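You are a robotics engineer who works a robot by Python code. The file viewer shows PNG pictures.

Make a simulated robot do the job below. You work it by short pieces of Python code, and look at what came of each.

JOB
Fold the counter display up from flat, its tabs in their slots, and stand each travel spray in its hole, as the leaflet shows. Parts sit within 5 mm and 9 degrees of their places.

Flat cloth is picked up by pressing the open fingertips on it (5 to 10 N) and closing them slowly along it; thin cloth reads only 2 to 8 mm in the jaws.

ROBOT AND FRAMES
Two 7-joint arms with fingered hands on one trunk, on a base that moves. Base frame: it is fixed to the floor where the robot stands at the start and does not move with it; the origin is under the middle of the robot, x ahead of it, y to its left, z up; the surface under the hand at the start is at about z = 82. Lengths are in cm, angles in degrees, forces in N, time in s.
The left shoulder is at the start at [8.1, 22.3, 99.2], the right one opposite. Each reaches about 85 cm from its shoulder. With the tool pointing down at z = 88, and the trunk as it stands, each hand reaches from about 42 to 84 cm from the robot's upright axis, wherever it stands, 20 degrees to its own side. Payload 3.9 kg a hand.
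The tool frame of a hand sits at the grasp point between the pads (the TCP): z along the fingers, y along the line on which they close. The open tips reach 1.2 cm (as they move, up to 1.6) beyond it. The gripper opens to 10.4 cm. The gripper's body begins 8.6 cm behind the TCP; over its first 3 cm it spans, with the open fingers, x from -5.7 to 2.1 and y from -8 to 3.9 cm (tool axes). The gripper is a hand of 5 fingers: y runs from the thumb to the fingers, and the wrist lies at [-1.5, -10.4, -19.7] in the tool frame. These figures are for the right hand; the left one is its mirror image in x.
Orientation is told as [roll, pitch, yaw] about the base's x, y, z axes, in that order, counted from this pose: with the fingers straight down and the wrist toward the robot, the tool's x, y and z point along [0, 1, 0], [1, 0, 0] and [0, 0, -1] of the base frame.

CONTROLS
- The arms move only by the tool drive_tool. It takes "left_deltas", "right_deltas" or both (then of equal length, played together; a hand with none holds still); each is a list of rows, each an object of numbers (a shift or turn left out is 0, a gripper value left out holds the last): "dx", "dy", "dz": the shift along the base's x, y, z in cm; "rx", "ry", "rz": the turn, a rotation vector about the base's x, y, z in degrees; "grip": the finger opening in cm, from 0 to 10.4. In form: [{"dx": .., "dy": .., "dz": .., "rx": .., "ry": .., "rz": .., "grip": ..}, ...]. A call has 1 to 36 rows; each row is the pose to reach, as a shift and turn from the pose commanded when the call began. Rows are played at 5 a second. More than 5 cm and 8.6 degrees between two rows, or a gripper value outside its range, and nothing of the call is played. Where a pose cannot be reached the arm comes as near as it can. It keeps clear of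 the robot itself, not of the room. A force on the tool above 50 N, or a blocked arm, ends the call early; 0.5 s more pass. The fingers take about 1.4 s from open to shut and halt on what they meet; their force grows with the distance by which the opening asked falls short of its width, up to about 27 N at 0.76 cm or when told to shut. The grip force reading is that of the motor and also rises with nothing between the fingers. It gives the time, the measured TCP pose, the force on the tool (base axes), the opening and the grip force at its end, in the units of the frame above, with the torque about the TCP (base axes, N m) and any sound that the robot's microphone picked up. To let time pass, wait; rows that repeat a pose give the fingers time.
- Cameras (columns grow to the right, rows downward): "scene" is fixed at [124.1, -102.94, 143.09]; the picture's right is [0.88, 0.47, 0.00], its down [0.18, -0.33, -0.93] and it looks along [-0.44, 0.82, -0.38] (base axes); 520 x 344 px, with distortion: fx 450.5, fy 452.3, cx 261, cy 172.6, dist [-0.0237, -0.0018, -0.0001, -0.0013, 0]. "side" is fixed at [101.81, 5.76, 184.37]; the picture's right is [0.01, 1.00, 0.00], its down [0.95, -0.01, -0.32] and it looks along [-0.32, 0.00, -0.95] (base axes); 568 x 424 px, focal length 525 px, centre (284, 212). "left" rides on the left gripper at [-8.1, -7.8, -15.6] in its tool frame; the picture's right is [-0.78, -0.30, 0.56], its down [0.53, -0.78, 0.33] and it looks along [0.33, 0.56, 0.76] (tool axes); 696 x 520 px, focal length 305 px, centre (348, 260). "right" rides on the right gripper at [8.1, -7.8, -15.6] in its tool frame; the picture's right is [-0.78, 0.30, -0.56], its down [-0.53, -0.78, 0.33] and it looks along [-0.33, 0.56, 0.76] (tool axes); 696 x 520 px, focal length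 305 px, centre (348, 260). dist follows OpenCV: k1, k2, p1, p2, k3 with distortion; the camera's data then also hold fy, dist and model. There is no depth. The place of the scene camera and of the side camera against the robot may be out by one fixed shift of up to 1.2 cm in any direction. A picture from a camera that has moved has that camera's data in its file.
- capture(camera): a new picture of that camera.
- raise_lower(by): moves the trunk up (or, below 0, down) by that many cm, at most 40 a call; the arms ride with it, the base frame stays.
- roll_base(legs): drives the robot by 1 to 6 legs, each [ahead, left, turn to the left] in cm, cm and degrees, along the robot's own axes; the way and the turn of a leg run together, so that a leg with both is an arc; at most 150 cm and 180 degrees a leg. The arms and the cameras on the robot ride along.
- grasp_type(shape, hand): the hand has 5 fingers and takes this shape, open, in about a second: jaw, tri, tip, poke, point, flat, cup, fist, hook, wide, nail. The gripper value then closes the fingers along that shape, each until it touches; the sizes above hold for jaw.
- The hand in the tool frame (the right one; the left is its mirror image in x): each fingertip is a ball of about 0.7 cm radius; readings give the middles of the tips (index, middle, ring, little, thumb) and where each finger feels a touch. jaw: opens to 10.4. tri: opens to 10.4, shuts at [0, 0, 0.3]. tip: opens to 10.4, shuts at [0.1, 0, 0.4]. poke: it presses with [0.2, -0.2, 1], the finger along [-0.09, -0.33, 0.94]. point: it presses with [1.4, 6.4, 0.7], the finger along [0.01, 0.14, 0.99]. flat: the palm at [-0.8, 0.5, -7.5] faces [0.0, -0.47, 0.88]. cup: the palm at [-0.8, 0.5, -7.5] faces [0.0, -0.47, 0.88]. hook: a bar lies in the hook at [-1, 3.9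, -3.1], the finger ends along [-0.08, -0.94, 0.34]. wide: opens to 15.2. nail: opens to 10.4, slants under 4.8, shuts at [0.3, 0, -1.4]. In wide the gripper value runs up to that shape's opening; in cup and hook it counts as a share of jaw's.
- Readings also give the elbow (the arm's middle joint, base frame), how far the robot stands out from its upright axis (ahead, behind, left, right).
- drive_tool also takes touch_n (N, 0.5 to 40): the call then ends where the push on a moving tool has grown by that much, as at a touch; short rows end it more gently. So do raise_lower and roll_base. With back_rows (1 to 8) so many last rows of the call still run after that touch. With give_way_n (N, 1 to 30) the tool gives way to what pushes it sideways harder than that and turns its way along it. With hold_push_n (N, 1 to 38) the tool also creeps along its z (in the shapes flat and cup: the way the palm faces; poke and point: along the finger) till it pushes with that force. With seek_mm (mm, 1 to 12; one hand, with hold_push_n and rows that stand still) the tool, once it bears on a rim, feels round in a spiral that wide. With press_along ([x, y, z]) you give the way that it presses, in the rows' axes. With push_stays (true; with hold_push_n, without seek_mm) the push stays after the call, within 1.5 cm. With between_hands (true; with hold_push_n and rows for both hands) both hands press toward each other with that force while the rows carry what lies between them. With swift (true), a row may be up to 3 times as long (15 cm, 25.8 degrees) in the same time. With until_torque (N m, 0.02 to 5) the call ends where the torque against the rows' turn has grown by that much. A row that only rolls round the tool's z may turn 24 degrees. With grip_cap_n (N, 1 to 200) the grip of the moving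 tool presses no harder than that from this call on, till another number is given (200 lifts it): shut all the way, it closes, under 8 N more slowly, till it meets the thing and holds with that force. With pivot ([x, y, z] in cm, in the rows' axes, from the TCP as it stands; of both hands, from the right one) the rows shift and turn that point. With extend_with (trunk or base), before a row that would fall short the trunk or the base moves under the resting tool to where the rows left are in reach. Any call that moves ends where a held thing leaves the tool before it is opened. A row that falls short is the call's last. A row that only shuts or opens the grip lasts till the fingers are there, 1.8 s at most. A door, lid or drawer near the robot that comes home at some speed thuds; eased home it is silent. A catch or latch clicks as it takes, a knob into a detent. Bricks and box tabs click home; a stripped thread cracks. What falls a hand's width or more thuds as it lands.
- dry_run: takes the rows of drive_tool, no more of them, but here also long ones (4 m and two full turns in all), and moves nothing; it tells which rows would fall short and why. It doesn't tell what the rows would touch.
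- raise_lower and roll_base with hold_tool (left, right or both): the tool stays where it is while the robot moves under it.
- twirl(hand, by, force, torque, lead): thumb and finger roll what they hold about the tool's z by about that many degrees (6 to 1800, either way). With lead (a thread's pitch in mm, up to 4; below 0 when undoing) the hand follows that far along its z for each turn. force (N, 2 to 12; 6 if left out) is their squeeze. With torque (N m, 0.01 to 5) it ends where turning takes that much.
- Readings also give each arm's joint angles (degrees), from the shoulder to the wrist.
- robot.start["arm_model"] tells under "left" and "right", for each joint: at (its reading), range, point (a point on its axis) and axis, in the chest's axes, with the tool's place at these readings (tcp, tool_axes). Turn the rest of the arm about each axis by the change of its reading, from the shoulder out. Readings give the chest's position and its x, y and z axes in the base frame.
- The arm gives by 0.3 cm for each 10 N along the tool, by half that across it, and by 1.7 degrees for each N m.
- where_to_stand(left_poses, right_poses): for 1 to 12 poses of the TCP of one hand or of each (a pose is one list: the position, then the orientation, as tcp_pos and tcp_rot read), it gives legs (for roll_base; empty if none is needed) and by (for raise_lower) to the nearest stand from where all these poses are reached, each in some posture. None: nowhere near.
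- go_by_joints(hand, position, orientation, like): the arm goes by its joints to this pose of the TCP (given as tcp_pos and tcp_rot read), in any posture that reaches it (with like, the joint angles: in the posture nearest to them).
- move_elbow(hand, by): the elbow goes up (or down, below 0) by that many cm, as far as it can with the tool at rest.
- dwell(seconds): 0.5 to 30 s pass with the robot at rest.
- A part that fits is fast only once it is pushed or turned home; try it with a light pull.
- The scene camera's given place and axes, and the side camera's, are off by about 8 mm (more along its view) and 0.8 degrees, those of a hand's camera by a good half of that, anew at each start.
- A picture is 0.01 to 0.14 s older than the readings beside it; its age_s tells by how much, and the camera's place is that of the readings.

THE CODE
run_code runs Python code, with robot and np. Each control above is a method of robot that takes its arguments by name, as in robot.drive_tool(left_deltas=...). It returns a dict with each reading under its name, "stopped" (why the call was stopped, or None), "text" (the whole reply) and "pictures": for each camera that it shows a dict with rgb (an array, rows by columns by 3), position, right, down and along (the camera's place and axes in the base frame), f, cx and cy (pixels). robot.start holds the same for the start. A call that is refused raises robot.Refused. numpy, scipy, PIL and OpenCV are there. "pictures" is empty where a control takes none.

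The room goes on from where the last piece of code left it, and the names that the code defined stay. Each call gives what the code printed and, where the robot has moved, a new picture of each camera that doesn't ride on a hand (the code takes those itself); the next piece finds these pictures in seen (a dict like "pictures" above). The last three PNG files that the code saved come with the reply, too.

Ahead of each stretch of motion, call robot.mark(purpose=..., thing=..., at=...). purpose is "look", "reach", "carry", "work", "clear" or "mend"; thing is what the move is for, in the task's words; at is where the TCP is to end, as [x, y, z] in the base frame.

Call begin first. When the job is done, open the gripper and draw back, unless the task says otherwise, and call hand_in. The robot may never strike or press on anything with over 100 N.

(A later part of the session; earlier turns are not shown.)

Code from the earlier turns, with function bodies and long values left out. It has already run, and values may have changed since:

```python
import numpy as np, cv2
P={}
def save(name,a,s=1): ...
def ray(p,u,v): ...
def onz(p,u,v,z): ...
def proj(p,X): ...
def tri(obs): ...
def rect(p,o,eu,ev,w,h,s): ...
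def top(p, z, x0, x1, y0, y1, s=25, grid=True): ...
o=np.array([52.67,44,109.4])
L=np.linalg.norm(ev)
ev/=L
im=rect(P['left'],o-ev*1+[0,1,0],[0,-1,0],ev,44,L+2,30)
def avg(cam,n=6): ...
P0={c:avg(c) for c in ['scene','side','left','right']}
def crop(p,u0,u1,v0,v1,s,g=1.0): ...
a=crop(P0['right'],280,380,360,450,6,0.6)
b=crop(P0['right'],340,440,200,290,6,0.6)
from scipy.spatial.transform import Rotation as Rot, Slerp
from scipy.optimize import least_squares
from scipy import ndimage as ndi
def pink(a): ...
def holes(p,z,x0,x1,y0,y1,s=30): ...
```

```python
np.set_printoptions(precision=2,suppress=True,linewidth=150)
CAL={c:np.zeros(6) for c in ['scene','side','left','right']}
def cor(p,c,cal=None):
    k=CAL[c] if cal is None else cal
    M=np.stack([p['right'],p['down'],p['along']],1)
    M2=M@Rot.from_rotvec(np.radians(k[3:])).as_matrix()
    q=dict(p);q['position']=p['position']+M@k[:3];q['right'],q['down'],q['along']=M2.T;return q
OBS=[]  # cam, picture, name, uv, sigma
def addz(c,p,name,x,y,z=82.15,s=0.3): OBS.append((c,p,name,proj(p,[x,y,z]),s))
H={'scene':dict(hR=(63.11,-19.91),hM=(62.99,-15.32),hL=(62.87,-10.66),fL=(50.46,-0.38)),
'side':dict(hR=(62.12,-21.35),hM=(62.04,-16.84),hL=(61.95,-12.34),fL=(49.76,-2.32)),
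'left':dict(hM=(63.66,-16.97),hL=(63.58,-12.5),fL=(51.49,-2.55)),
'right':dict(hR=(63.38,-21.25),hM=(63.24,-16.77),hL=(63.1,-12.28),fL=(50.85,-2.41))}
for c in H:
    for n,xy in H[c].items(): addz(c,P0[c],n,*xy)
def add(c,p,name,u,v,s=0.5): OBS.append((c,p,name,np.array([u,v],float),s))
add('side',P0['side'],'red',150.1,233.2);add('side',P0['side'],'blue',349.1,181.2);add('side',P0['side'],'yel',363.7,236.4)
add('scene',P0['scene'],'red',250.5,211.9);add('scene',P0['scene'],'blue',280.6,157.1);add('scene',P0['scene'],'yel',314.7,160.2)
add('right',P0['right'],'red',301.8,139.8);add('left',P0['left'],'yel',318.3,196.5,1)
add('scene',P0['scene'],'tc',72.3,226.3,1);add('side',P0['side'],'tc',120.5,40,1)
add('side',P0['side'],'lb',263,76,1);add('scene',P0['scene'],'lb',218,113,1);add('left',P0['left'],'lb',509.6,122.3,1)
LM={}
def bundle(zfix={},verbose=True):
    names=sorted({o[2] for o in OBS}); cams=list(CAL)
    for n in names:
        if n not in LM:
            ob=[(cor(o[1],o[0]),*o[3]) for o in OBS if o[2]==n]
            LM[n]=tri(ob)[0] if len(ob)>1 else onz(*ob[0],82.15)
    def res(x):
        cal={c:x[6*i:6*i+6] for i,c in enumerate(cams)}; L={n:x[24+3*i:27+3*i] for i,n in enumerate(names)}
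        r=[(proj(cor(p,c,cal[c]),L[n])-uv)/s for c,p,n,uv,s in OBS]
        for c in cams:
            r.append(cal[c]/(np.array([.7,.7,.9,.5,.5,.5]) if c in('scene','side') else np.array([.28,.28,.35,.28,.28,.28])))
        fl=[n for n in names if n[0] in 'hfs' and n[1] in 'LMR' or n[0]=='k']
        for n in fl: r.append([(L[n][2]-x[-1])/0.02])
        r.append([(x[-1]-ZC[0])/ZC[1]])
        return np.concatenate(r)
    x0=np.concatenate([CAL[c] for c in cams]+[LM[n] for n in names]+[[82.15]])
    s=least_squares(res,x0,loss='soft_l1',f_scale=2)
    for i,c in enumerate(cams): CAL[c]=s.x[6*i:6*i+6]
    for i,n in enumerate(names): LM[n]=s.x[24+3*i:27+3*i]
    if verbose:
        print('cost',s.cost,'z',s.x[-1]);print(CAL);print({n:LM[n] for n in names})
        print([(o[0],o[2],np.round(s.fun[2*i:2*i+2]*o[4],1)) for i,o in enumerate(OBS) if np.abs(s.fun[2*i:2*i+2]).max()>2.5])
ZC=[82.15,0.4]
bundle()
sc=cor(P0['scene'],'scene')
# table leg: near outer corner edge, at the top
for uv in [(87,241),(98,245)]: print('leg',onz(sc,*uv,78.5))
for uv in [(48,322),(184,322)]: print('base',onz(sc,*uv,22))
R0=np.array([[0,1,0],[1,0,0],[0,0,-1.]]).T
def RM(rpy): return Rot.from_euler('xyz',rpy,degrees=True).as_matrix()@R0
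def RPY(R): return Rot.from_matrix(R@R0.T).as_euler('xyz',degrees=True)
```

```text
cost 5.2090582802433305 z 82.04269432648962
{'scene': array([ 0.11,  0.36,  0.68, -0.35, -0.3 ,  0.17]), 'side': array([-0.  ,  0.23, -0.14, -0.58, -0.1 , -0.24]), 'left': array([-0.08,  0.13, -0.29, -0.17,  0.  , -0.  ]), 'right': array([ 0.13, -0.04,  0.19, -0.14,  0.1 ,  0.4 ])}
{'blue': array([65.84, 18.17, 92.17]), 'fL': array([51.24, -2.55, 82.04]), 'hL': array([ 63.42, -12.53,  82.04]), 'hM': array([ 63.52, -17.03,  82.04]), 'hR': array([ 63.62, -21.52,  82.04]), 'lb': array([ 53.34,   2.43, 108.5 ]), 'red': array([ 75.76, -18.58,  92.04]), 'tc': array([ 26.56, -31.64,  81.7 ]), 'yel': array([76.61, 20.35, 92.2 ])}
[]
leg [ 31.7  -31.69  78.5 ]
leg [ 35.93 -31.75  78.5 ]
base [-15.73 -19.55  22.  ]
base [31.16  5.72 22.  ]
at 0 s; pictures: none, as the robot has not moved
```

```python
from scipy.interpolate import PchipInterpolator, CubicSpline
S=dict(robot.start)
def upd(r,show=True):
    for k,v in r.items():
        if k not in('pictures',): S[k]=v
    if show: brief(r)
    return r
def brief(r):
    print('t',r.get('t'),'stopped:',r.get('stopped'))
    for h in('left','right'):
        if h+'_tcp_pos' in r: print(' ',h,r[h+'_tcp_pos'],r[h+'_tcp_rot'],'F',r[h+'_ft_force'],'w',r[h+'_width'],'gf',r[h+'_grip_force'],'elb',r.get(h+'_elbow'))
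    known=('t:','left_tcp','right_tcp','left_ft','right_ft','left_moment','right_moment','left_width','right_width','left_grip_force','right_grip_force','left_shape','right_shape','left_fingertips','right_fingertips','left_joint','right_joint','left_elbow','right_elbow','trunk travel','robot x','stands out','chest ')
    for l in r.get('text','').split('\n'):
        if l and not l.startswith(known): print('  >',l)
def pose(h): return np.array(S[h+'_tcp_pos'],float),RM(S[h+'_tcp_rot'])
def tips(h):
    p,R=pose(h); return p+np.array(S[h+'_fingertips'])@R.T
def dense(h,way,off=None,n=400):
    """way: list of (pos,R or rpy[,grip]); pos is that of the tool point 'off'"""
    off=np.zeros(3) if off is None else np.array(off,float)
    p0,Rs=pose(h); ps=[p0+Rs@off];Rr=[Rs];gs=[None]
    for w in way:
        ps.append(np.array(w[0],float)); R=Rr[-1] if w[1] is None else (RM(w[1]) if np.shape(w[1])==(3,) else np.array(w[1])); Rr.append(R); gs.append(w[2] if len(w)>2 else None)
    rv=[Rot.from_matrix(R@Rs.T).as_rotvec() for R in Rr]
    d=[0]
    for i in range(1,len(ps)): d.append(d[-1]+max(np.linalg.norm(ps[i]-ps[i-1]),0.4*np.degrees(np.linalg.norm(rv[i]-rv[i-1])),0.05))
    s=np.linspace(0,d[-1],n)
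    pp=PchipInterpolator(d,np.array(ps))(s); rr=PchipInterpolator(d,np.array(rv))(s)
    RR=Rot.from_rotvec(rr).as_matrix()@Rs
    tp=pp-RR@off
    g=None
    if any(x is not None for x in gs):
        gg=[GRIP[h]]
        for x in gs[1:]: gg.append(gg[-1] if x is None else x)
        g=np.interp(s,d,gg)
    return tp-p0,rr,g
GRIP={'left':10.4,'right':10.4}
def cost(D,v,w):
    dp=np.linalg.norm(np.diff(D[0],axis=0),axis=1); R=Rot.from_rotvec(D[1]); dr=np.degrees((R[1:]*R[:-1].inv()).magnitude())
    return np.concatenate([[0],np.cumsum(np.maximum(np.maximum(dp/v,dr/w),1e-6))])
def mkrows(L=None,R=None,offL=None,offR=None,v=3.5,w=7.0,nmin=2,ease=True):
    Ds={h:dense(h,x,o) for h,x,o in(('left',L,offL),('right',R,offR)) if x}
    C={h:cost(D,v,w) for h,D in Ds.items()}
    tot=max(c[-1] for c in C.values())
    n=int(max(nmin,np.ceil(tot)+(2 if ease and tot>2 else 0)))
    sp=np.ones(n)
    if ease and n>=5: sp[0]=sp[-1]=0.3; sp[1]=sp[-2]=0.7
    f=np.cumsum(sp)/sp.sum(); out={}
    for h,D in Ds.items():
        idx=np.interp(f*C[h][-1],C[h],np.arange(len(C[h]))); ar=np.arange(len(C[h])); rows=[]
        for i in idx:
            p=[np.interp(i,ar,D[0][:,k]) for k in range(3)]; r=np.degrees([np.interp(i,ar,D[1][:,k]) for k in range(3)])
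            row=dict(zip(('dx','dy','dz','rx','ry','rz'),[round(float(x),3) for x in list(p)+list(r)]))
            if D[2] is not None: row['grip']=round(float(np.interp(i,ar,D[2])),2)
            rows.append(row)
        out[h+'_deltas']=rows
    return out
def move(L=None,R=None,offL=None,offR=None,v=3.5,w=7.0,nmin=2,ease=True,dry=False,**kw):
    rows=mkrows(L,R,offL,offR,v,w,nmin,ease)
    if dry:
        r=robot.dry_run(**rows); print({k:len(x) for k,x in rows.items()},r['text']); return r
    r=robot.drive_tool(**rows,**kw)
    for h in('left','right'):
        if h+'_deltas' in rows and 'grip' in rows[h+'_deltas'][-1]: GRIP[h]=rows[h+'_deltas'][-1]['grip']
    return upd(r)
def tcp(pt,rpy,off): return np.array(pt,float)-RM(rpy)@np.array(off,float)
def P6(pt,rpy,off): return [float(x) for x in tcp(pt,rpy,off)]+list(map(float,rpy))
POKE_R=np.array([0.2,-0.2,1.0]); THUMB=np.array([0,-5.9,0.2])
print(RM([0,-19,90])@np.array([-0.09,-0.33,0.94]), RM([0,-50,-30])@np.array([0,0,1.]))
Lp=[P6((50,-11,83.2),(0,-50,-30),THUMB),P6((51,-21,89),(0,-50,-30),THUMB),P6((48,-24,82),(0,-19,-30),POKE_R)]
Rp=[P6((51,-24,82),(0,-19,70),POKE_R),P6((51,-42,79),(0,-60,80),POKE_R),P6((66,-33,79),(0,-60,60),POKE_R),P6((51,-27,82),(0,-19,80),POKE_R)]
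print(robot.where_to_stand(left_poses=Lp,right_poses=Rp))
# thumb nail geometry in the tool frame (right camera)
pr=P0['right'];p,R=pose('right')
for nm,uv in dict(n1=(295,430.5),n2=(313.5,433),dip=(316,397)).items():
    d=R.T@ray(pr,*uv);c=R.T@(pr['position']-p)
    print(nm,[c+d*(x-c[0])/d[0] for x in(-0.45,0.45,0.85)])
print(proj(pr,tips('right')))
```

```text
[ 0.09 -0.01 -1.  ] [ 0.66 -0.38 -0.64]
{'stopped': None, 'text': 'legs: [[0.0, -7.5, 0.0]]\nby: -10.0', 'legs': [[0.0, -7.5, 0.0]], 'by': -10.0, 'pictures': {}}
n1 [array([-0.45, -6.62,  2.72]), array([ 0.45, -6.74,  0.82]), array([ 0.85, -6.8 , -0.02])]
n2 [array([-0.45, -6.55,  0.52]), array([ 0.45, -6.68, -1.14]), array([ 0.85, -6.74, -1.89])]
dip [array([-0.45, -4.75,  1.59]), array([ 0.45, -5.07, -0.19]), array([ 0.85, -5.21, -0.98])]
[[363.91 241.4 ]
 [381.3  254.61]
 [401.85 264.65]
 [433.35 268.27]
 [313.67 417.17]]
at 0 s; pictures: scene, side
```

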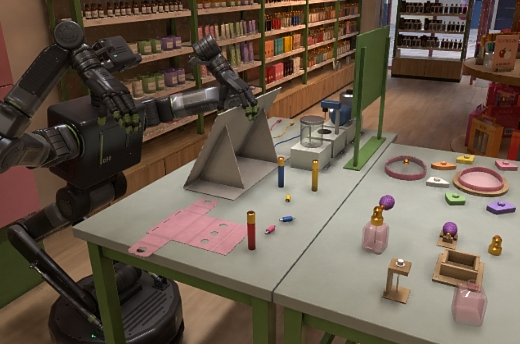

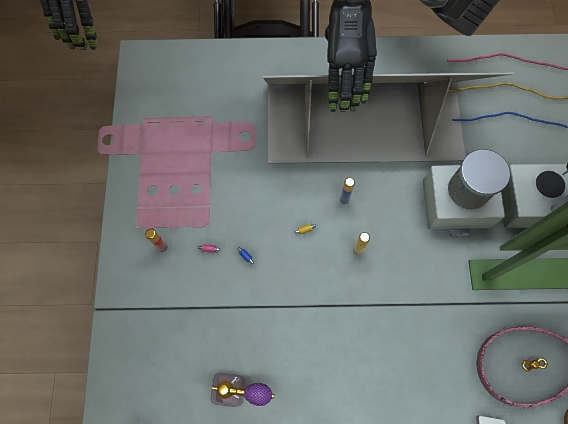

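```python
AM=robot.start['arm_model']
def fk(h,q,chest=None):
    m=AM[h]; Rm=np.eye(3); t=np.zeros(3); pts=[];ax=[]
    for i in range(7):
        a=np.array(m['axis'][i]);a/=np.linalg.norm(a);p=np.array(m['point'][i])
        pts.append(Rm@p+t);ax.append(Rm@a)
        Ri=Rot.from_rotvec(a*np.radians(q[i]-m['at'][i])).as_matrix()
        t=Rm@(p-Ri@p)+t;Rm=Rm@Ri
    cp,cA=chest if chest else (np.array(S['chest position']),np.array(S['chest axes']).T)
    return cp+cA@(Rm@np.array(m['tcp'])+t),cA@Rm@np.array(m['tool_axes']).T,cp+np.array(pts)@cA.T
def ik(h,p,R,q0,chest=None,wq=0.003):
    rg=np.array(AM[h]['range']);q0=np.clip(np.array(q0,float),rg[:,0]+.1,rg[:,1]-.1)
    def f(q):
        a,B,_=fk(h,q,chest); return np.concatenate([a-p,np.degrees(Rot.from_matrix(B@R.T).as_rotvec())*0.4,wq*(q-q0)])
    s=least_squares(f,q0,bounds=(rg[:,0],rg[:,1])); return s.x,np.linalg.norm(s.fun[:6]),fk(h,s.x,chest)[2]
for bx,by,dz in[(-5,-22,0),(-5,-22,-6)]:
    ch=(np.array(S['chest position'])+[bx,by,dz],np.array(S['chest axes']).T)
    print(bx,by,dz)
    for h,ps in(('left',Lp),('right',Rp)):
        q=S[h+'_joint angles']
        for x in ps:
            q,e,pts=ik(h,np.array(x[:3]),RM(x[3:]),q,ch); print(h,np.round(x,0),'q',q.round(0),'err',round(e,2),'elb',pts[3].round(0),'wr',pts[5].round(0))
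```

```text
-5 -22 0
left [ 53. -13.  88.   0. -50. -30.] q [ 58.  49. -49. 125.   9. -38.  54.] err 0.01 elb [20. 24. 84.] wr [35. -1. 93.]
left [ 54. -23.  94.   0. -50. -30.] q [ 72.  30. -54. 120.   9. -55.  52.] err 0.0 elb [28. 15. 84.] wr [ 36. -11.  98.]
left [ 48. -24.  83.   0. -19. -30.] q [ 76.  25. -61. 120.  30. -80.  48.] err 0.0 elb [30. 12. 85.] wr [ 34. -15.  98.]
right [ 51. -24.  83.   0. -19.  70.] q [ 125.   38. -120.  108.  -90.   13. -172.] err 3.5 elb [ 29. -63. 108.] wr [ 43. -38.  98.]
right [ 51. -43.  80.   0. -60.  80.] q [ 111.   48. -143.   71. -135.  -79. -136.] err 0.01 elb [ 26. -68. 100.] wr [ 49. -65.  80.]
right [ 66. -34.  80.   0. -60.  60.] q [ 103.   32. -132.   58. -116.  -57. -140.] err 0.0 elb [ 32. -60.  97.] wr [ 56. -54.  80.]
right [ 51. -27.  83.   0. -19.  80.] q [ 139.   26. -147.   91. -154.  -35. -104.] err 0.0 elb [ 29. -58. 115.] wr [ 50. -43.  98.]
-5 -22 -6
left [ 53. -13.  88.   0. -50. -30.] q [ 70.  50. -50. 126.  19. -44.  53.] err 0.01 elb [22. 24. 81.] wr [35. -1. 93.]
left [ 54. -23.  94.   0. -50. -30.] q [ 83.  30. -54. 120.  18. -60.  53.] err 0.0 elb [31. 15. 83.] wr [ 36. -11.  98.]
left [ 48. -24.  83.   0. -19. -30.] q [ 87.  25. -60. 120.  40. -83.  51.] err 0.0 elb [32. 12. 85.] wr [ 34. -15.  98.]
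right [ 51. -24.  83.   0. -19.  70.] q [ 118.   42.  -99.  108.  -90.   31. -172.] err 4.06 elb [ 28. -65.  99.] wr [ 43. -38.  98.]
right [ 51. -43.  80.   0. -60.  80.] q [ 115.   55. -132.   77. -145.  -72. -125.] err 0.01 elb [ 23. -70.  95.] wr [ 49. -65.  80.]
right [ 66. -34.  80.   0. -60.  60.] q [ 106.   38. -120.   65. -128.  -48. -134.] err 0.0 elb [ 30. -63.  93.] wr [ 56. -54.  80.]
right [ 51. -27.  83.   0. -19.  80.] q [ 146.   26. -147.   91. -158.  -39.  -95.] err 0.0 elb [ 27. -58. 112.] wr [ 50. -43.  98.]
at 0 s; pictures: none, as the robot has not moved
```

```python
def ike(h,p,R,q0,ez,chest):
    def f(q):
        a,B,pts=fk(h,q,chest); return np.concatenate([a-p,np.degrees(Rot.from_matrix(B@R.T).as_rotvec())*0.4,[0.1*(pts[3,2]-ez)],1e-4*(q-q0)])
    q0=np.array(q0,float);s=least_squares(f,q0); return s.x,np.linalg.norm(s.fun[:6]),fk(h,s.x,chest)[2]
def sweep(h,ps,ch,ezs=(88,96,104)):
    for x in ps:
        print(h,np.round(x,0))
        for ez in ezs:
            q,e,pts=ike(h,np.array(x[:3]),RM(x[3:]),[90,35,-70,105,40,-60,45],ez,ch); print('    q',q.round(0),'err',round(e,2),'elb',pts[3].round(0),'wr',pts[5].round(0))
ch=(np.array(S['chest position'])+[-5,-22,0],np.array(S['chest axes']).T)
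sweep('left',Lp,ch);sweep('right',Rp,ch)
print(robot.dry_run(right_deltas=[dict(dx=13,dy=20,dz=-20,rx=0,ry=0,rz=0)])['text'])
```

```text
left [ 53. -13.  88.   0. -50. -30.]
    q [ 70.  54. -63. 125.   1. -37.  69.] err 0.0 elb [21. 26. 88.] wr [35. -1. 93.]
    q [ 95.  57. -93. 125. -13. -39.  96.] err 0.0 elb [22. 27. 96.] wr [35. -1. 93.]
    q [ 120.   52. -123.  125.  -23.  -44.  119.] err 0.0 elb [ 24.  25. 104.] wr [35. -1. 93.]
left [ 54. -23.  94.   0. -50. -30.]
    q [ 79.  34. -63. 120.   8. -54.  62.] err 0.0 elb [29. 17. 88.] wr [ 36. -11.  98.]
    q [ 97.  38. -83. 120.   4. -52.  82.] err 0.0 elb [30. 19. 96.] wr [ 36. -11.  98.]
    q [ 116.   37. -104.  120.   -1.  -52.  102.] err 0.0 elb [ 30.  19. 104.] wr [ 36. -11.  98.]
left [ 48. -24.  83.   0. -19. -30.]
    q [ 81.  27. -66. 120.  32. -77.  53.] err 0.0 elb [31. 14. 88.] wr [ 34. -15.  98.]
    q [ 98.  31. -85. 120.  36. -68.  68.] err 0.0 elb [32. 15. 96.] wr [ 34. -15.  98.]
    q [ 115.   30. -103.  120.   37.  -58.   82.] err 0.0 elb [ 32.  15. 104.] wr [ 34. -15.  98.]
right [ 51. -24.  83.   0. -19.  70.]
    q [ 78.  35. -55.  98.  87. -57. -19.] err 0.0 elb [ 28. -62.  88.] wr [ 47. -40.  98.]
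    q [ 97.  41. -81.  98. 102. -41. -20.] err 0.0 elb [ 29. -64.  96.] wr [ 47. -40.  98.]
    q [ 116.   40. -108.   98.  124.  -26.  -32.] err 0.0 elb [ 29. -64. 104.] wr [ 47. -40.  98.]
right [ 51. -43.  80.   0. -60.  80.]
    q [ 69.  55. -67.  71.  -3.  69.  73.] err 0.0 elb [ 20. -70.  88.] wr [ 49. -65.  80.]
    q [  98.   55. -117.   71.   27.   73.   54.] err 0.0 elb [ 23. -70.  96.] wr [ 49. -65.  80.]
    q [ 119.   35. -169.   71.   66.   92.   36.] err 0.0 elb [ 30. -63. 104.] wr [ 49. -65.  80.]
right [ 66. -34.  80.   0. -60.  60.]
    q [ 79.  37. -78.  58.  10.  44.  62.] err 0.0 elb [ 28. -62.  88.] wr [ 56. -54.  80.]
    q [ 100.   34. -124.   58.   56.   54.   42.] err 0.0 elb [ 31. -61.  96.] wr [ 56. -54.  80.]
    q [ 113.   10. -182.   58.  110.   83.   38.] err 0.03 elb [ 35. -50. 102.] wr [ 56. -54.  81.]
right [ 51. -27.  83.   0. -19.  80.]
    q [ 78.  36. -52.  91. 100. -65. -37.] err 0.0 elb [ 28. -62.  88.] wr [ 50. -43.  98.]
    q [ 97.  42. -80.  91. 119. -49. -44.] err 0.0 elb [ 28. -65.  96.] wr [ 50. -43.  98.]
    q [ 117.   41. -110.   91.  146.  -37.  -60.] err 0.0 elb [ 29. -64. 104.] wr [ 50. -43.  98.]
every row is in reach
right fingertips at the last pose, as now bent (base frame): [[61.8, -5.4, 91.7], [61.9, -7.1, 91.6], [61.9, -8.8, 92.0], [61.7, -10.3, 93.9], [50.1, -6.0, 91.8]]
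at 0 s; pictures: scene, side
```

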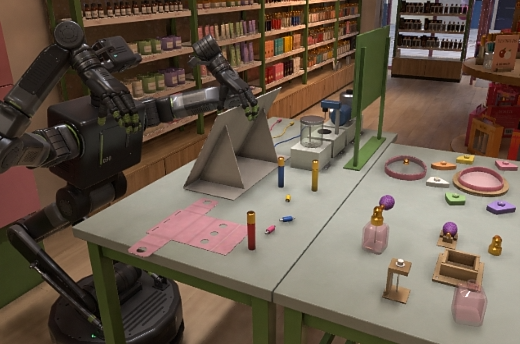

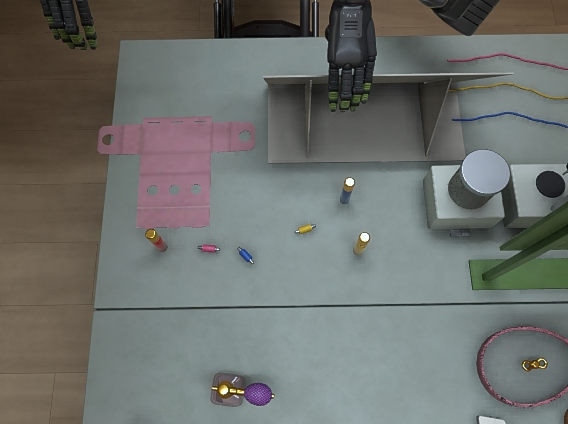

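```python
robot.mark(purpose='reach',thing='counter display blank',at=[46,-7,114])
move(L=[((51.1,15,114.0),None)],v=3)
PL1=avg('left',4)
print(robot.roll_base.__doc__ if hasattr(robot.roll_base,'__doc__') else '')
r=upd(robot.roll_base(legs=[[-5,-22,0]]))
print(r['robot x, y, heading'],r['chest position'])
PL2=avg('left',4);PR2=avg('right',4)
o=np.array([53.3,44,108.6]); ev=np.array([38.9,0,82.2])-o*[1,0,1]; ev/=np.linalg.norm(ev)
save('a.png',rect(cor(PL1,'left'),o-ev*1+[0,1,0],[0,-1,0],ev,44,33,26))
save('b.png',PL2['rgb'],1.5);save('c.png',PR2['rgb'],1.5)
```

```text
t 2.5 stopped: None
  left [50.99, 14.84, 114.22] [0.1, 0.1, 0.1] F [0.2, 0.6, -0.7] w 10.4 gf 0.0 elb [31.41, 38.56, 115.32]
  right [43.14, -26.11, 111.84] [0.1, 0.1, 0.0] F [-0.5, -0.1, 0.2] w 10.37 gf 0.0 elb [25.54, -48.13, 110.25]
  > left joints allow a turn about the tool's z of: [110.0, -90.0]
None
t 4.7 stopped: None
  left [45.88, -7.56, 114.33] [0.1, 0.1, 0.0] F [-0.3, -0.6, 0.2] w 10.4 gf 0.0 elb [26.44, 16.44, 115.64]
  right [38.08, -48.39, 111.75] [0.1, 0.1, -0.1] F [0.3, 0.3, 0.6] w 10.37 gf 0.0 elb [20.34, -70.07, 110.24]
[-4.85, -21.98, -0.3] [-0.71, -22.49, 100.27]
at 5 s; pictures: scene, side, a.png, b.png, c.png
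```

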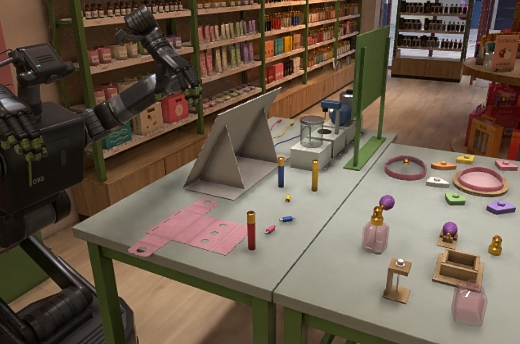

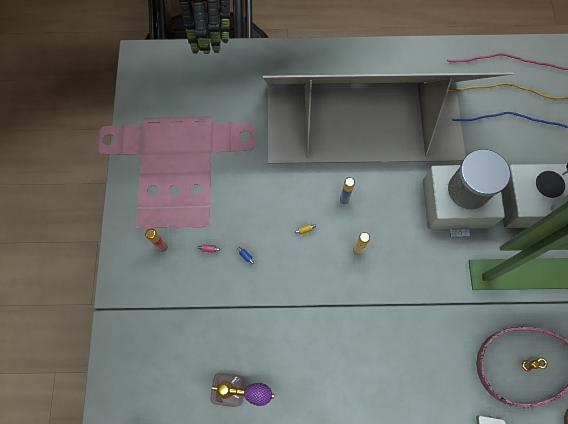

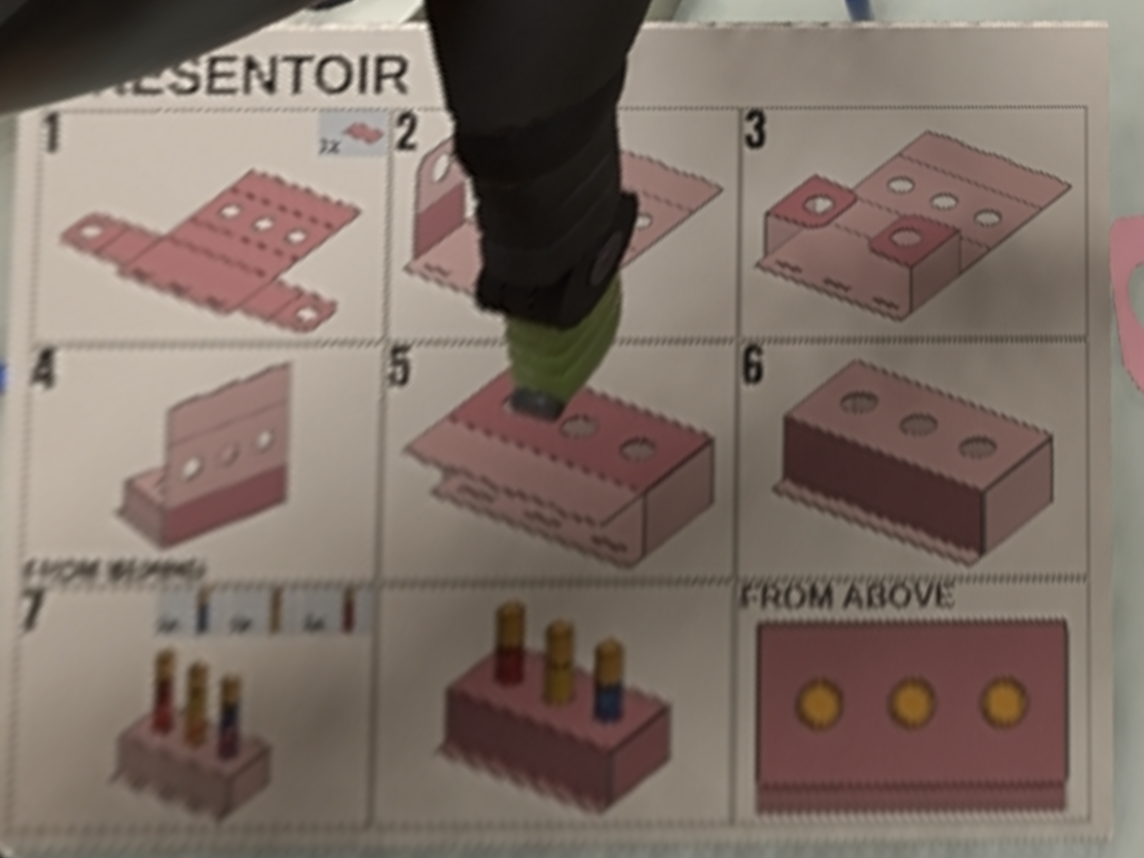

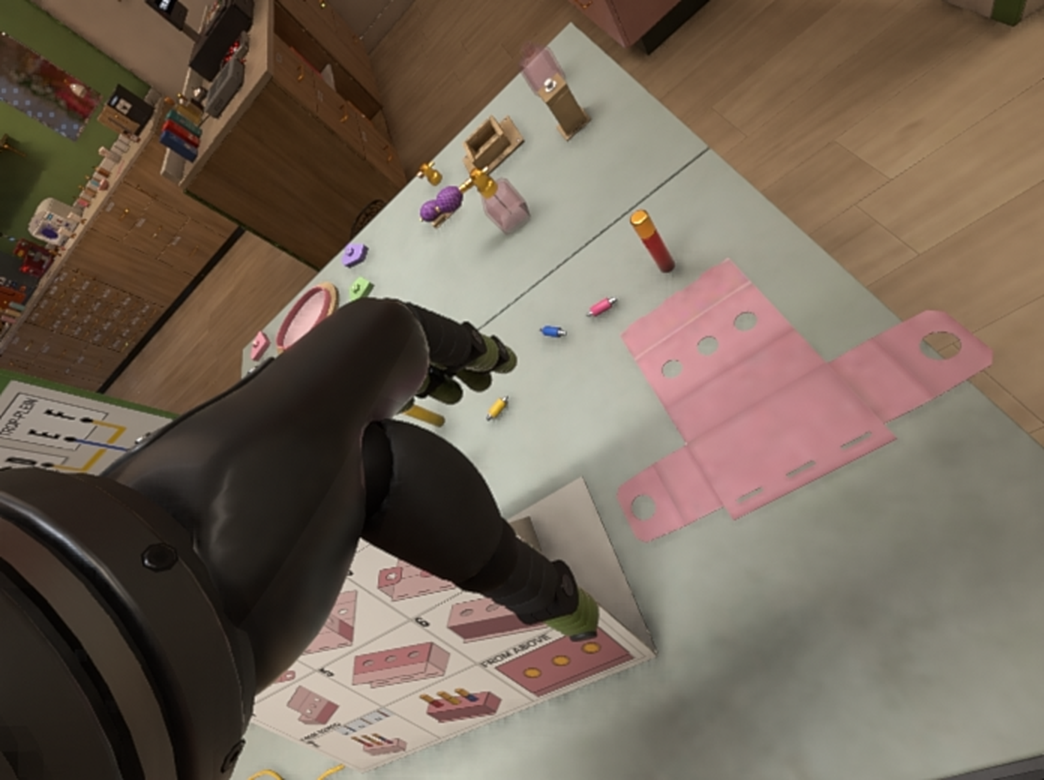

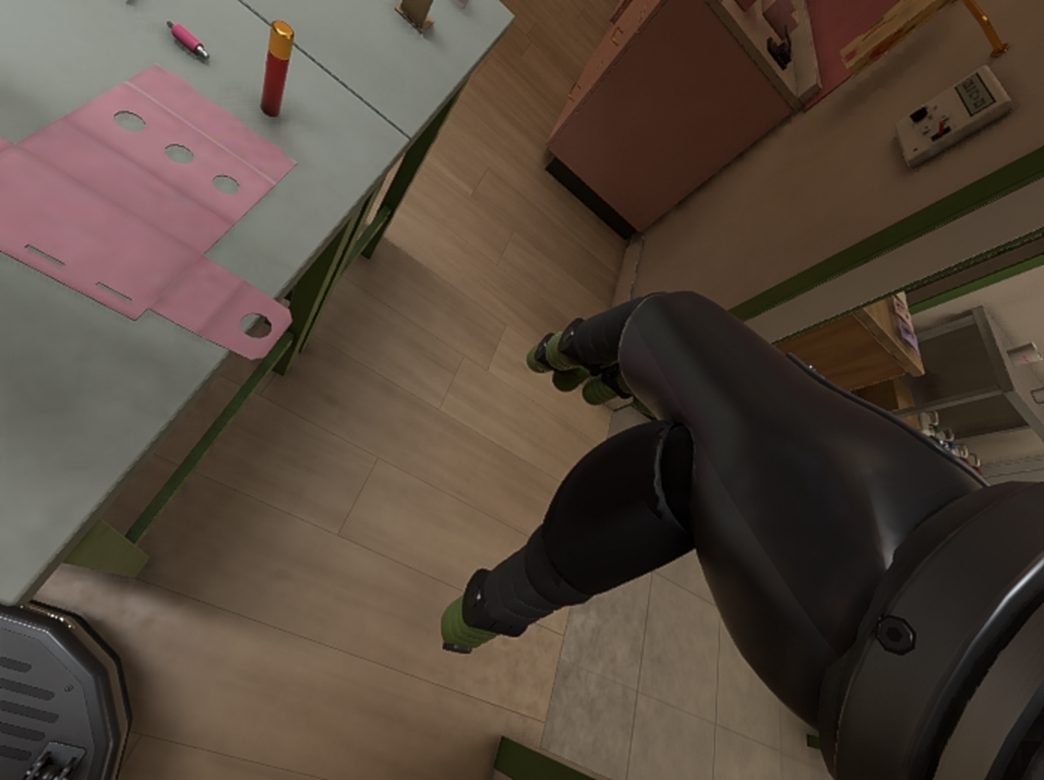

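```python
P1={c:avg(c) for c in['scene','side']}
save('a.png',np.vstack([crop(P0['scene'],115,260,190,265,8),crop(P1['scene'],115,260,190,265,8)]))
save('b.png',np.vstack([crop(P0['side'],90,265,105,165,7),crop(P1['side'],90,265,105,165,7)]))
save('c.png',np.hstack([top(cor(PL2,'left'),82.05,43,74,-36,2,18),top(cor(PR2,'right'),82.05,43,74,-36,2,18)]))
for c,p in(('left',PL2),('right',PR2),('left',PL1),('side',P1['side'])): print(c,np.array(holes(cor(p,c),82.05,42,74,-36,2)))
```

```text
left [[ 63.43 -21.61   2.14   2.13   2.13]
 [ 63.35 -17.12   2.17   2.1    2.17]
 [ 63.26 -12.67   2.19   2.13   2.17]
 [ 51.72 -31.31   1.39   2.07   0.93]
 [ 51.17  -2.68   2.56   2.53   2.53]
 [ 47.79 -22.4    0.94   0.33   2.4 ]
 [ 47.71 -17.44   0.94   0.33   2.37]
 [ 47.62 -12.46   0.99   0.33   2.43]]
right [[ 63.8  -21.47   2.15   2.13   2.13]
 [ 63.69 -16.97   2.16   2.13   2.13]
 [ 63.57 -12.49   2.15   2.1    2.1 ]
 [ 52.01 -31.57   1.88   2.2    1.63]
 [ 48.04 -22.36   0.91   0.33   2.4 ]
 [ 47.92 -17.37   0.93   0.33   2.4 ]]
left [[ 63.48 -17.05   2.15   2.1    2.1 ]
 [ 63.4  -12.57   2.15   2.1    2.13]
 [ 51.26  -2.57   2.56   2.53   2.5 ]]
side [[ 63.62 -21.51   2.15   2.1    2.13]
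 [ 63.52 -17.01   2.2    2.17   2.2 ]
 [ 63.41 -12.52   2.15   2.1    2.1 ]
 [ 51.9  -31.27   1.4    1.87   0.97]
 [ 51.25  -2.56   2.53   2.53   2.53]]
at 5 s; pictures: a.png, b.png, c.png
```

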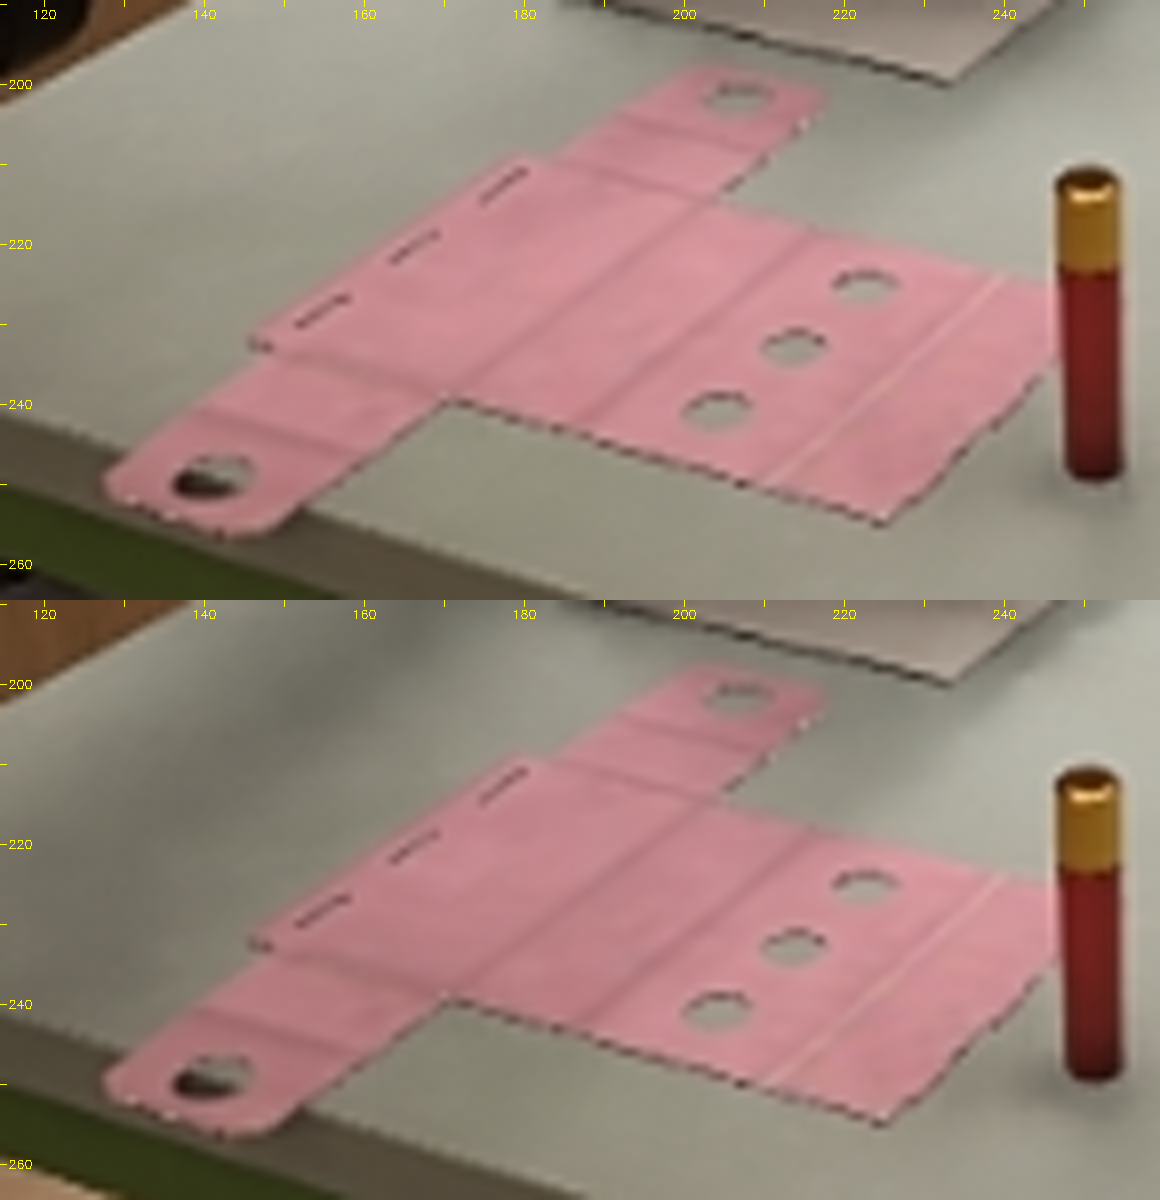

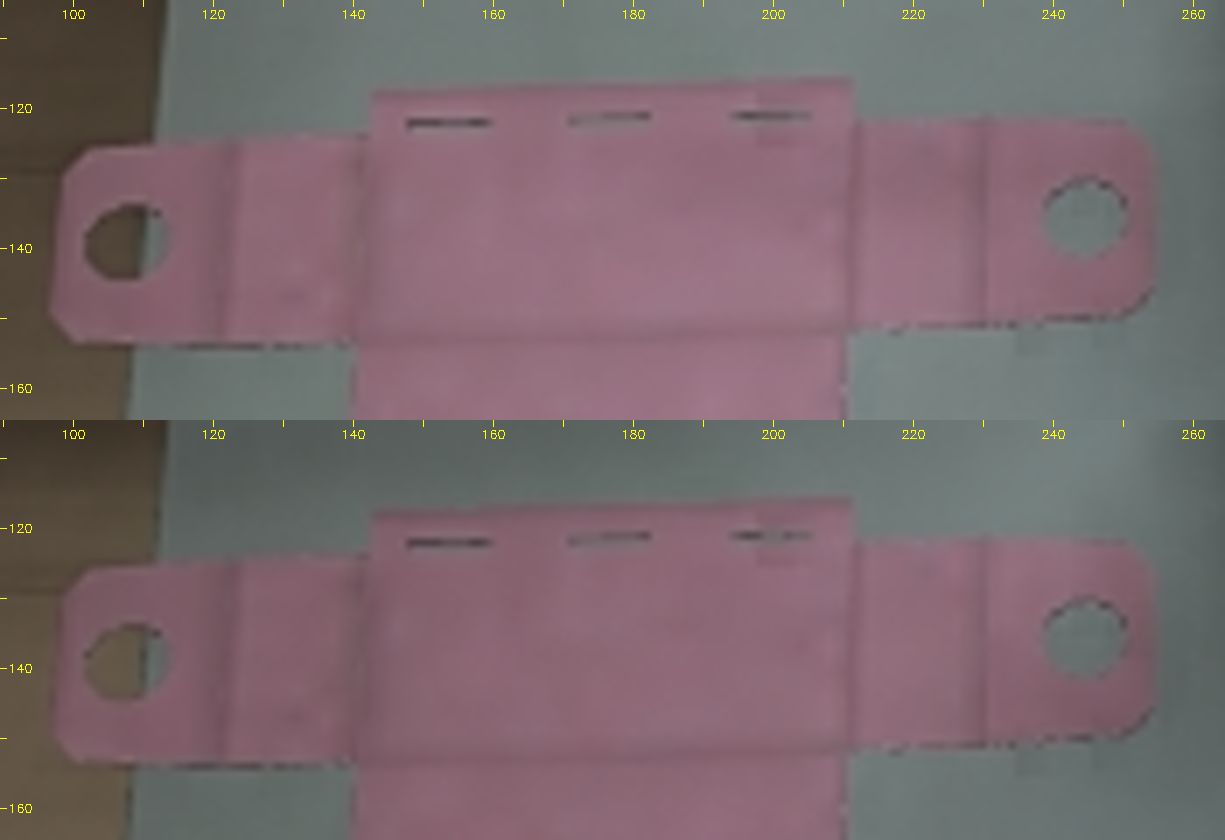

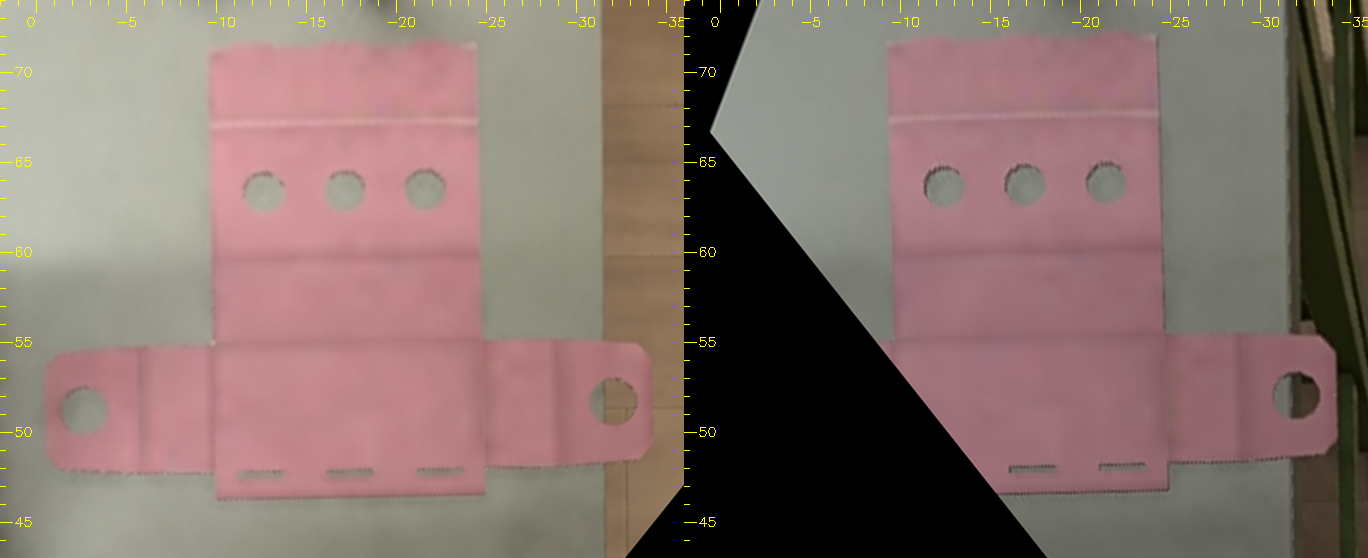

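```python
def addholes(c,p,names=('hR','hM','hL','fL'),z=82.05):
    q=cor(p,c)
    for x,y,d,a,b in holes(q,z,42,74,-36,2):
        for n in names:
            if np.hypot(x-LM[n][0],y-LM[n][1])<0.8 and d>2 and abs(a-b)<0.2: OBS.append((c,p,n,proj(q,[x,y,z]),0.4))
addholes('left',PL1);addholes('left',PL2);addholes('right',PR2)
bundle()
tgt=tcp((51.3,-25,97),(0,-19,75),POKE_R)
q1,e,pts=ike('right',tgt,RM((0,-19,75)),[90,35,-70,105,60,-50,0],103,None); print(q1,e,pts[3])
q0=np.array(S['right_joint angles'])
for f in np.linspace(0,1,11):
    a,B,pts=fk('right',q0+(q1-q0)*f); print(round(f,1),a,'cam',a+B@[8.1,-7.8,-15.6],'wr',pts[5])
```

```text
cost 11.231806024734611 z 81.93618380553634
{'scene': array([-0.04,  0.42,  0.4 , -0.35, -0.25,  0.09]), 'side': array([-0.04,  0.16, -0.16, -0.61, -0.09, -0.23]), 'left': array([-0.01,  0.2 , -0.46, -0.07, -0.19,  0.11]), 'right': array([ 0.11, -0.22,  0.18, -0.39,  0.12,  0.14])}
{'blue': array([65.82, 18.16, 92.14]), 'fL': array([51.2 , -2.56, 81.93]), 'hL': array([ 63.39, -12.58,  81.94]), 'hM': array([ 63.47, -17.08,  81.94]), 'hR': array([ 63.57, -21.57,  81.94]), 'lb': array([ 53.28,   2.34, 108.47]), 'red': array([ 75.72, -18.6 ,  91.94]), 'tc': array([ 26.43, -31.71,  81.53]), 'yel': array([76.63, 20.33, 92.25])}
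[]
[110.88  36.77 -74.59  88.38 116.55 -57.42 -24.68] 3.980311871213652e-06 [ 30.02 -62.86 103.  ]
0.0 [ 37.75 -48.55 111.98] cam [ 29.96 -40.46 127.59] wr [ 27.29 -50.06 131.69]
0.1 [ 35.35 -38.47 111.88] cam [ 30.2  -38.54 130.41] wr [ 29.92 -49.31 130.67]
0.2 [ 31.17 -30.64 116.09] cam [ 32.37 -38.57 133.56] wr [ 32.47 -48.53 129.44]
0.3 [ 29.01 -26.54 123.95] cam [ 37.08 -39.92 135.16] wr [ 34.95 -47.71 128.02]
0.4 [ 31.75 -26.07 132.45] cam [ 43.32 -41.39 133.5 ] wr [ 37.33 -46.87 126.4 ]
0.5 [ 39.69 -27.78 137.58] cam [ 48.86 -41.89 128.27] wr [ 39.59 -45.99 124.6 ]
0.6 [ 50.23 -29.7  136.45] cam [ 51.54 -40.98 120.92] wr [ 41.72 -45.09 122.63]
0.7 [ 59.19 -30.3  128.74] cam [ 50.57 -39.04 113.94] wr [ 43.71 -44.17 120.5 ]
0.8 [ 62.85 -29.12 117.03] cam [ 46.95 -36.95 109.56] wr [ 45.54 -43.23 118.21]
0.9 [ 59.79 -26.92 105.5 ] cam [ 42.87 -35.52 108.6 ] wr [ 47.21 -42.28 115.79]
1.0 [ 51.46 -25.18  98.01] cam [ 40.41 -35.12 110.22] wr [ 48.7  -41.32 113.25]
at 5 s; pictures: none, as the robot has not moved
```

```python
robot.mark(purpose='reach',thing='left side wall of the display',at=list(tcp((43.5,-6.5,88),(0,-50,-30),THUMB)))
move(L=[((43.5,-6.5,88),(0,-50,-30))],offL=THUMB,dry=True)
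move(L=[((43.5,-6.5,88),(0,-50,-30))],offL=THUMB)
print(S['left_joint angles'])
tgt=tcp((51.3,-24.5,94),(0,-19,75),POKE_R)
robot.mark(purpose='reach',thing='base panel of the display',at=list(tgt))
upd(robot.grasp_type(shape='poke',hand='right'),False);print(S['right_fingertips'],S['right_width'])
upd(robot.go_by_joints(hand='right',position=[float(x) for x in tgt],orientation=[0,-19,75],like=[107,38,-77,90,113,-53,-24]))
print(S['right_joint angles'],S['chest position'])
PL3=avg('left',4);PR3=avg('right',4)
save('b.png',PL3['rgb'],1.5);save('c.png',PR3['rgb'],1.5)
```

```text
{'left_deltas': 11} every row is in reach
left fingertips at the last pose, as now bent (base frame): [[49.8, -10.7, 96.9], [50.8, -9.3, 96.9], [51.4, -7.7, 97.3], [50.7, -5.6, 98.2], [43.5, -6.3, 88.0]]
t 7.9 stopped: None
  left [46.76, -8.15, 92.75] [0.1, -49.7, -30.0] F [-0.1, 0.7, 0.7] w 10.4 gf 0.1 elb [14.01, 30.75, 95.92]
  right [38.07, -48.23, 111.82] [0.0, 0.1, -0.1] F [0.1, -0.3, 0.2] w 10.37 gf 0.1 elb [20.26, -70.25, 110.23]
  > left joints allow a turn about the tool's z of: [30.0, -20.0]
[82.9, 72.5, -70.8, 139.2, 5.9, -36.2, 78.7]
[[0.24, 0.52, 0.43], [-0.85, -0.28, -4.52], [-2.56, -0.77, -4.85], [-3.85, -0.84, -5.61], [1.17, 0.16, -3.55]] 0.0
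t 15.8 stopped: None
  left [46.72, -8.13, 92.76] [0.1, -50.2, -30.1] F [-0.8, 0.4, -0.2] w 10.4 gf 0.2 elb [14.04, 30.95, 95.92]
  right [51.46, -24.7, 95.01] [0.0, -18.7, 74.9] F [0.2, 0.6, 0.4] w 0.0 gf 0.0 elb [29.64, -63.07, 101.81]
[108.1, 37.8, -75.8, 91.2, 114.7, -54.3, -24.8] [-0.68, -22.1, 100.27]
at 16 s; pictures: scene, side, b.png, c.png
```

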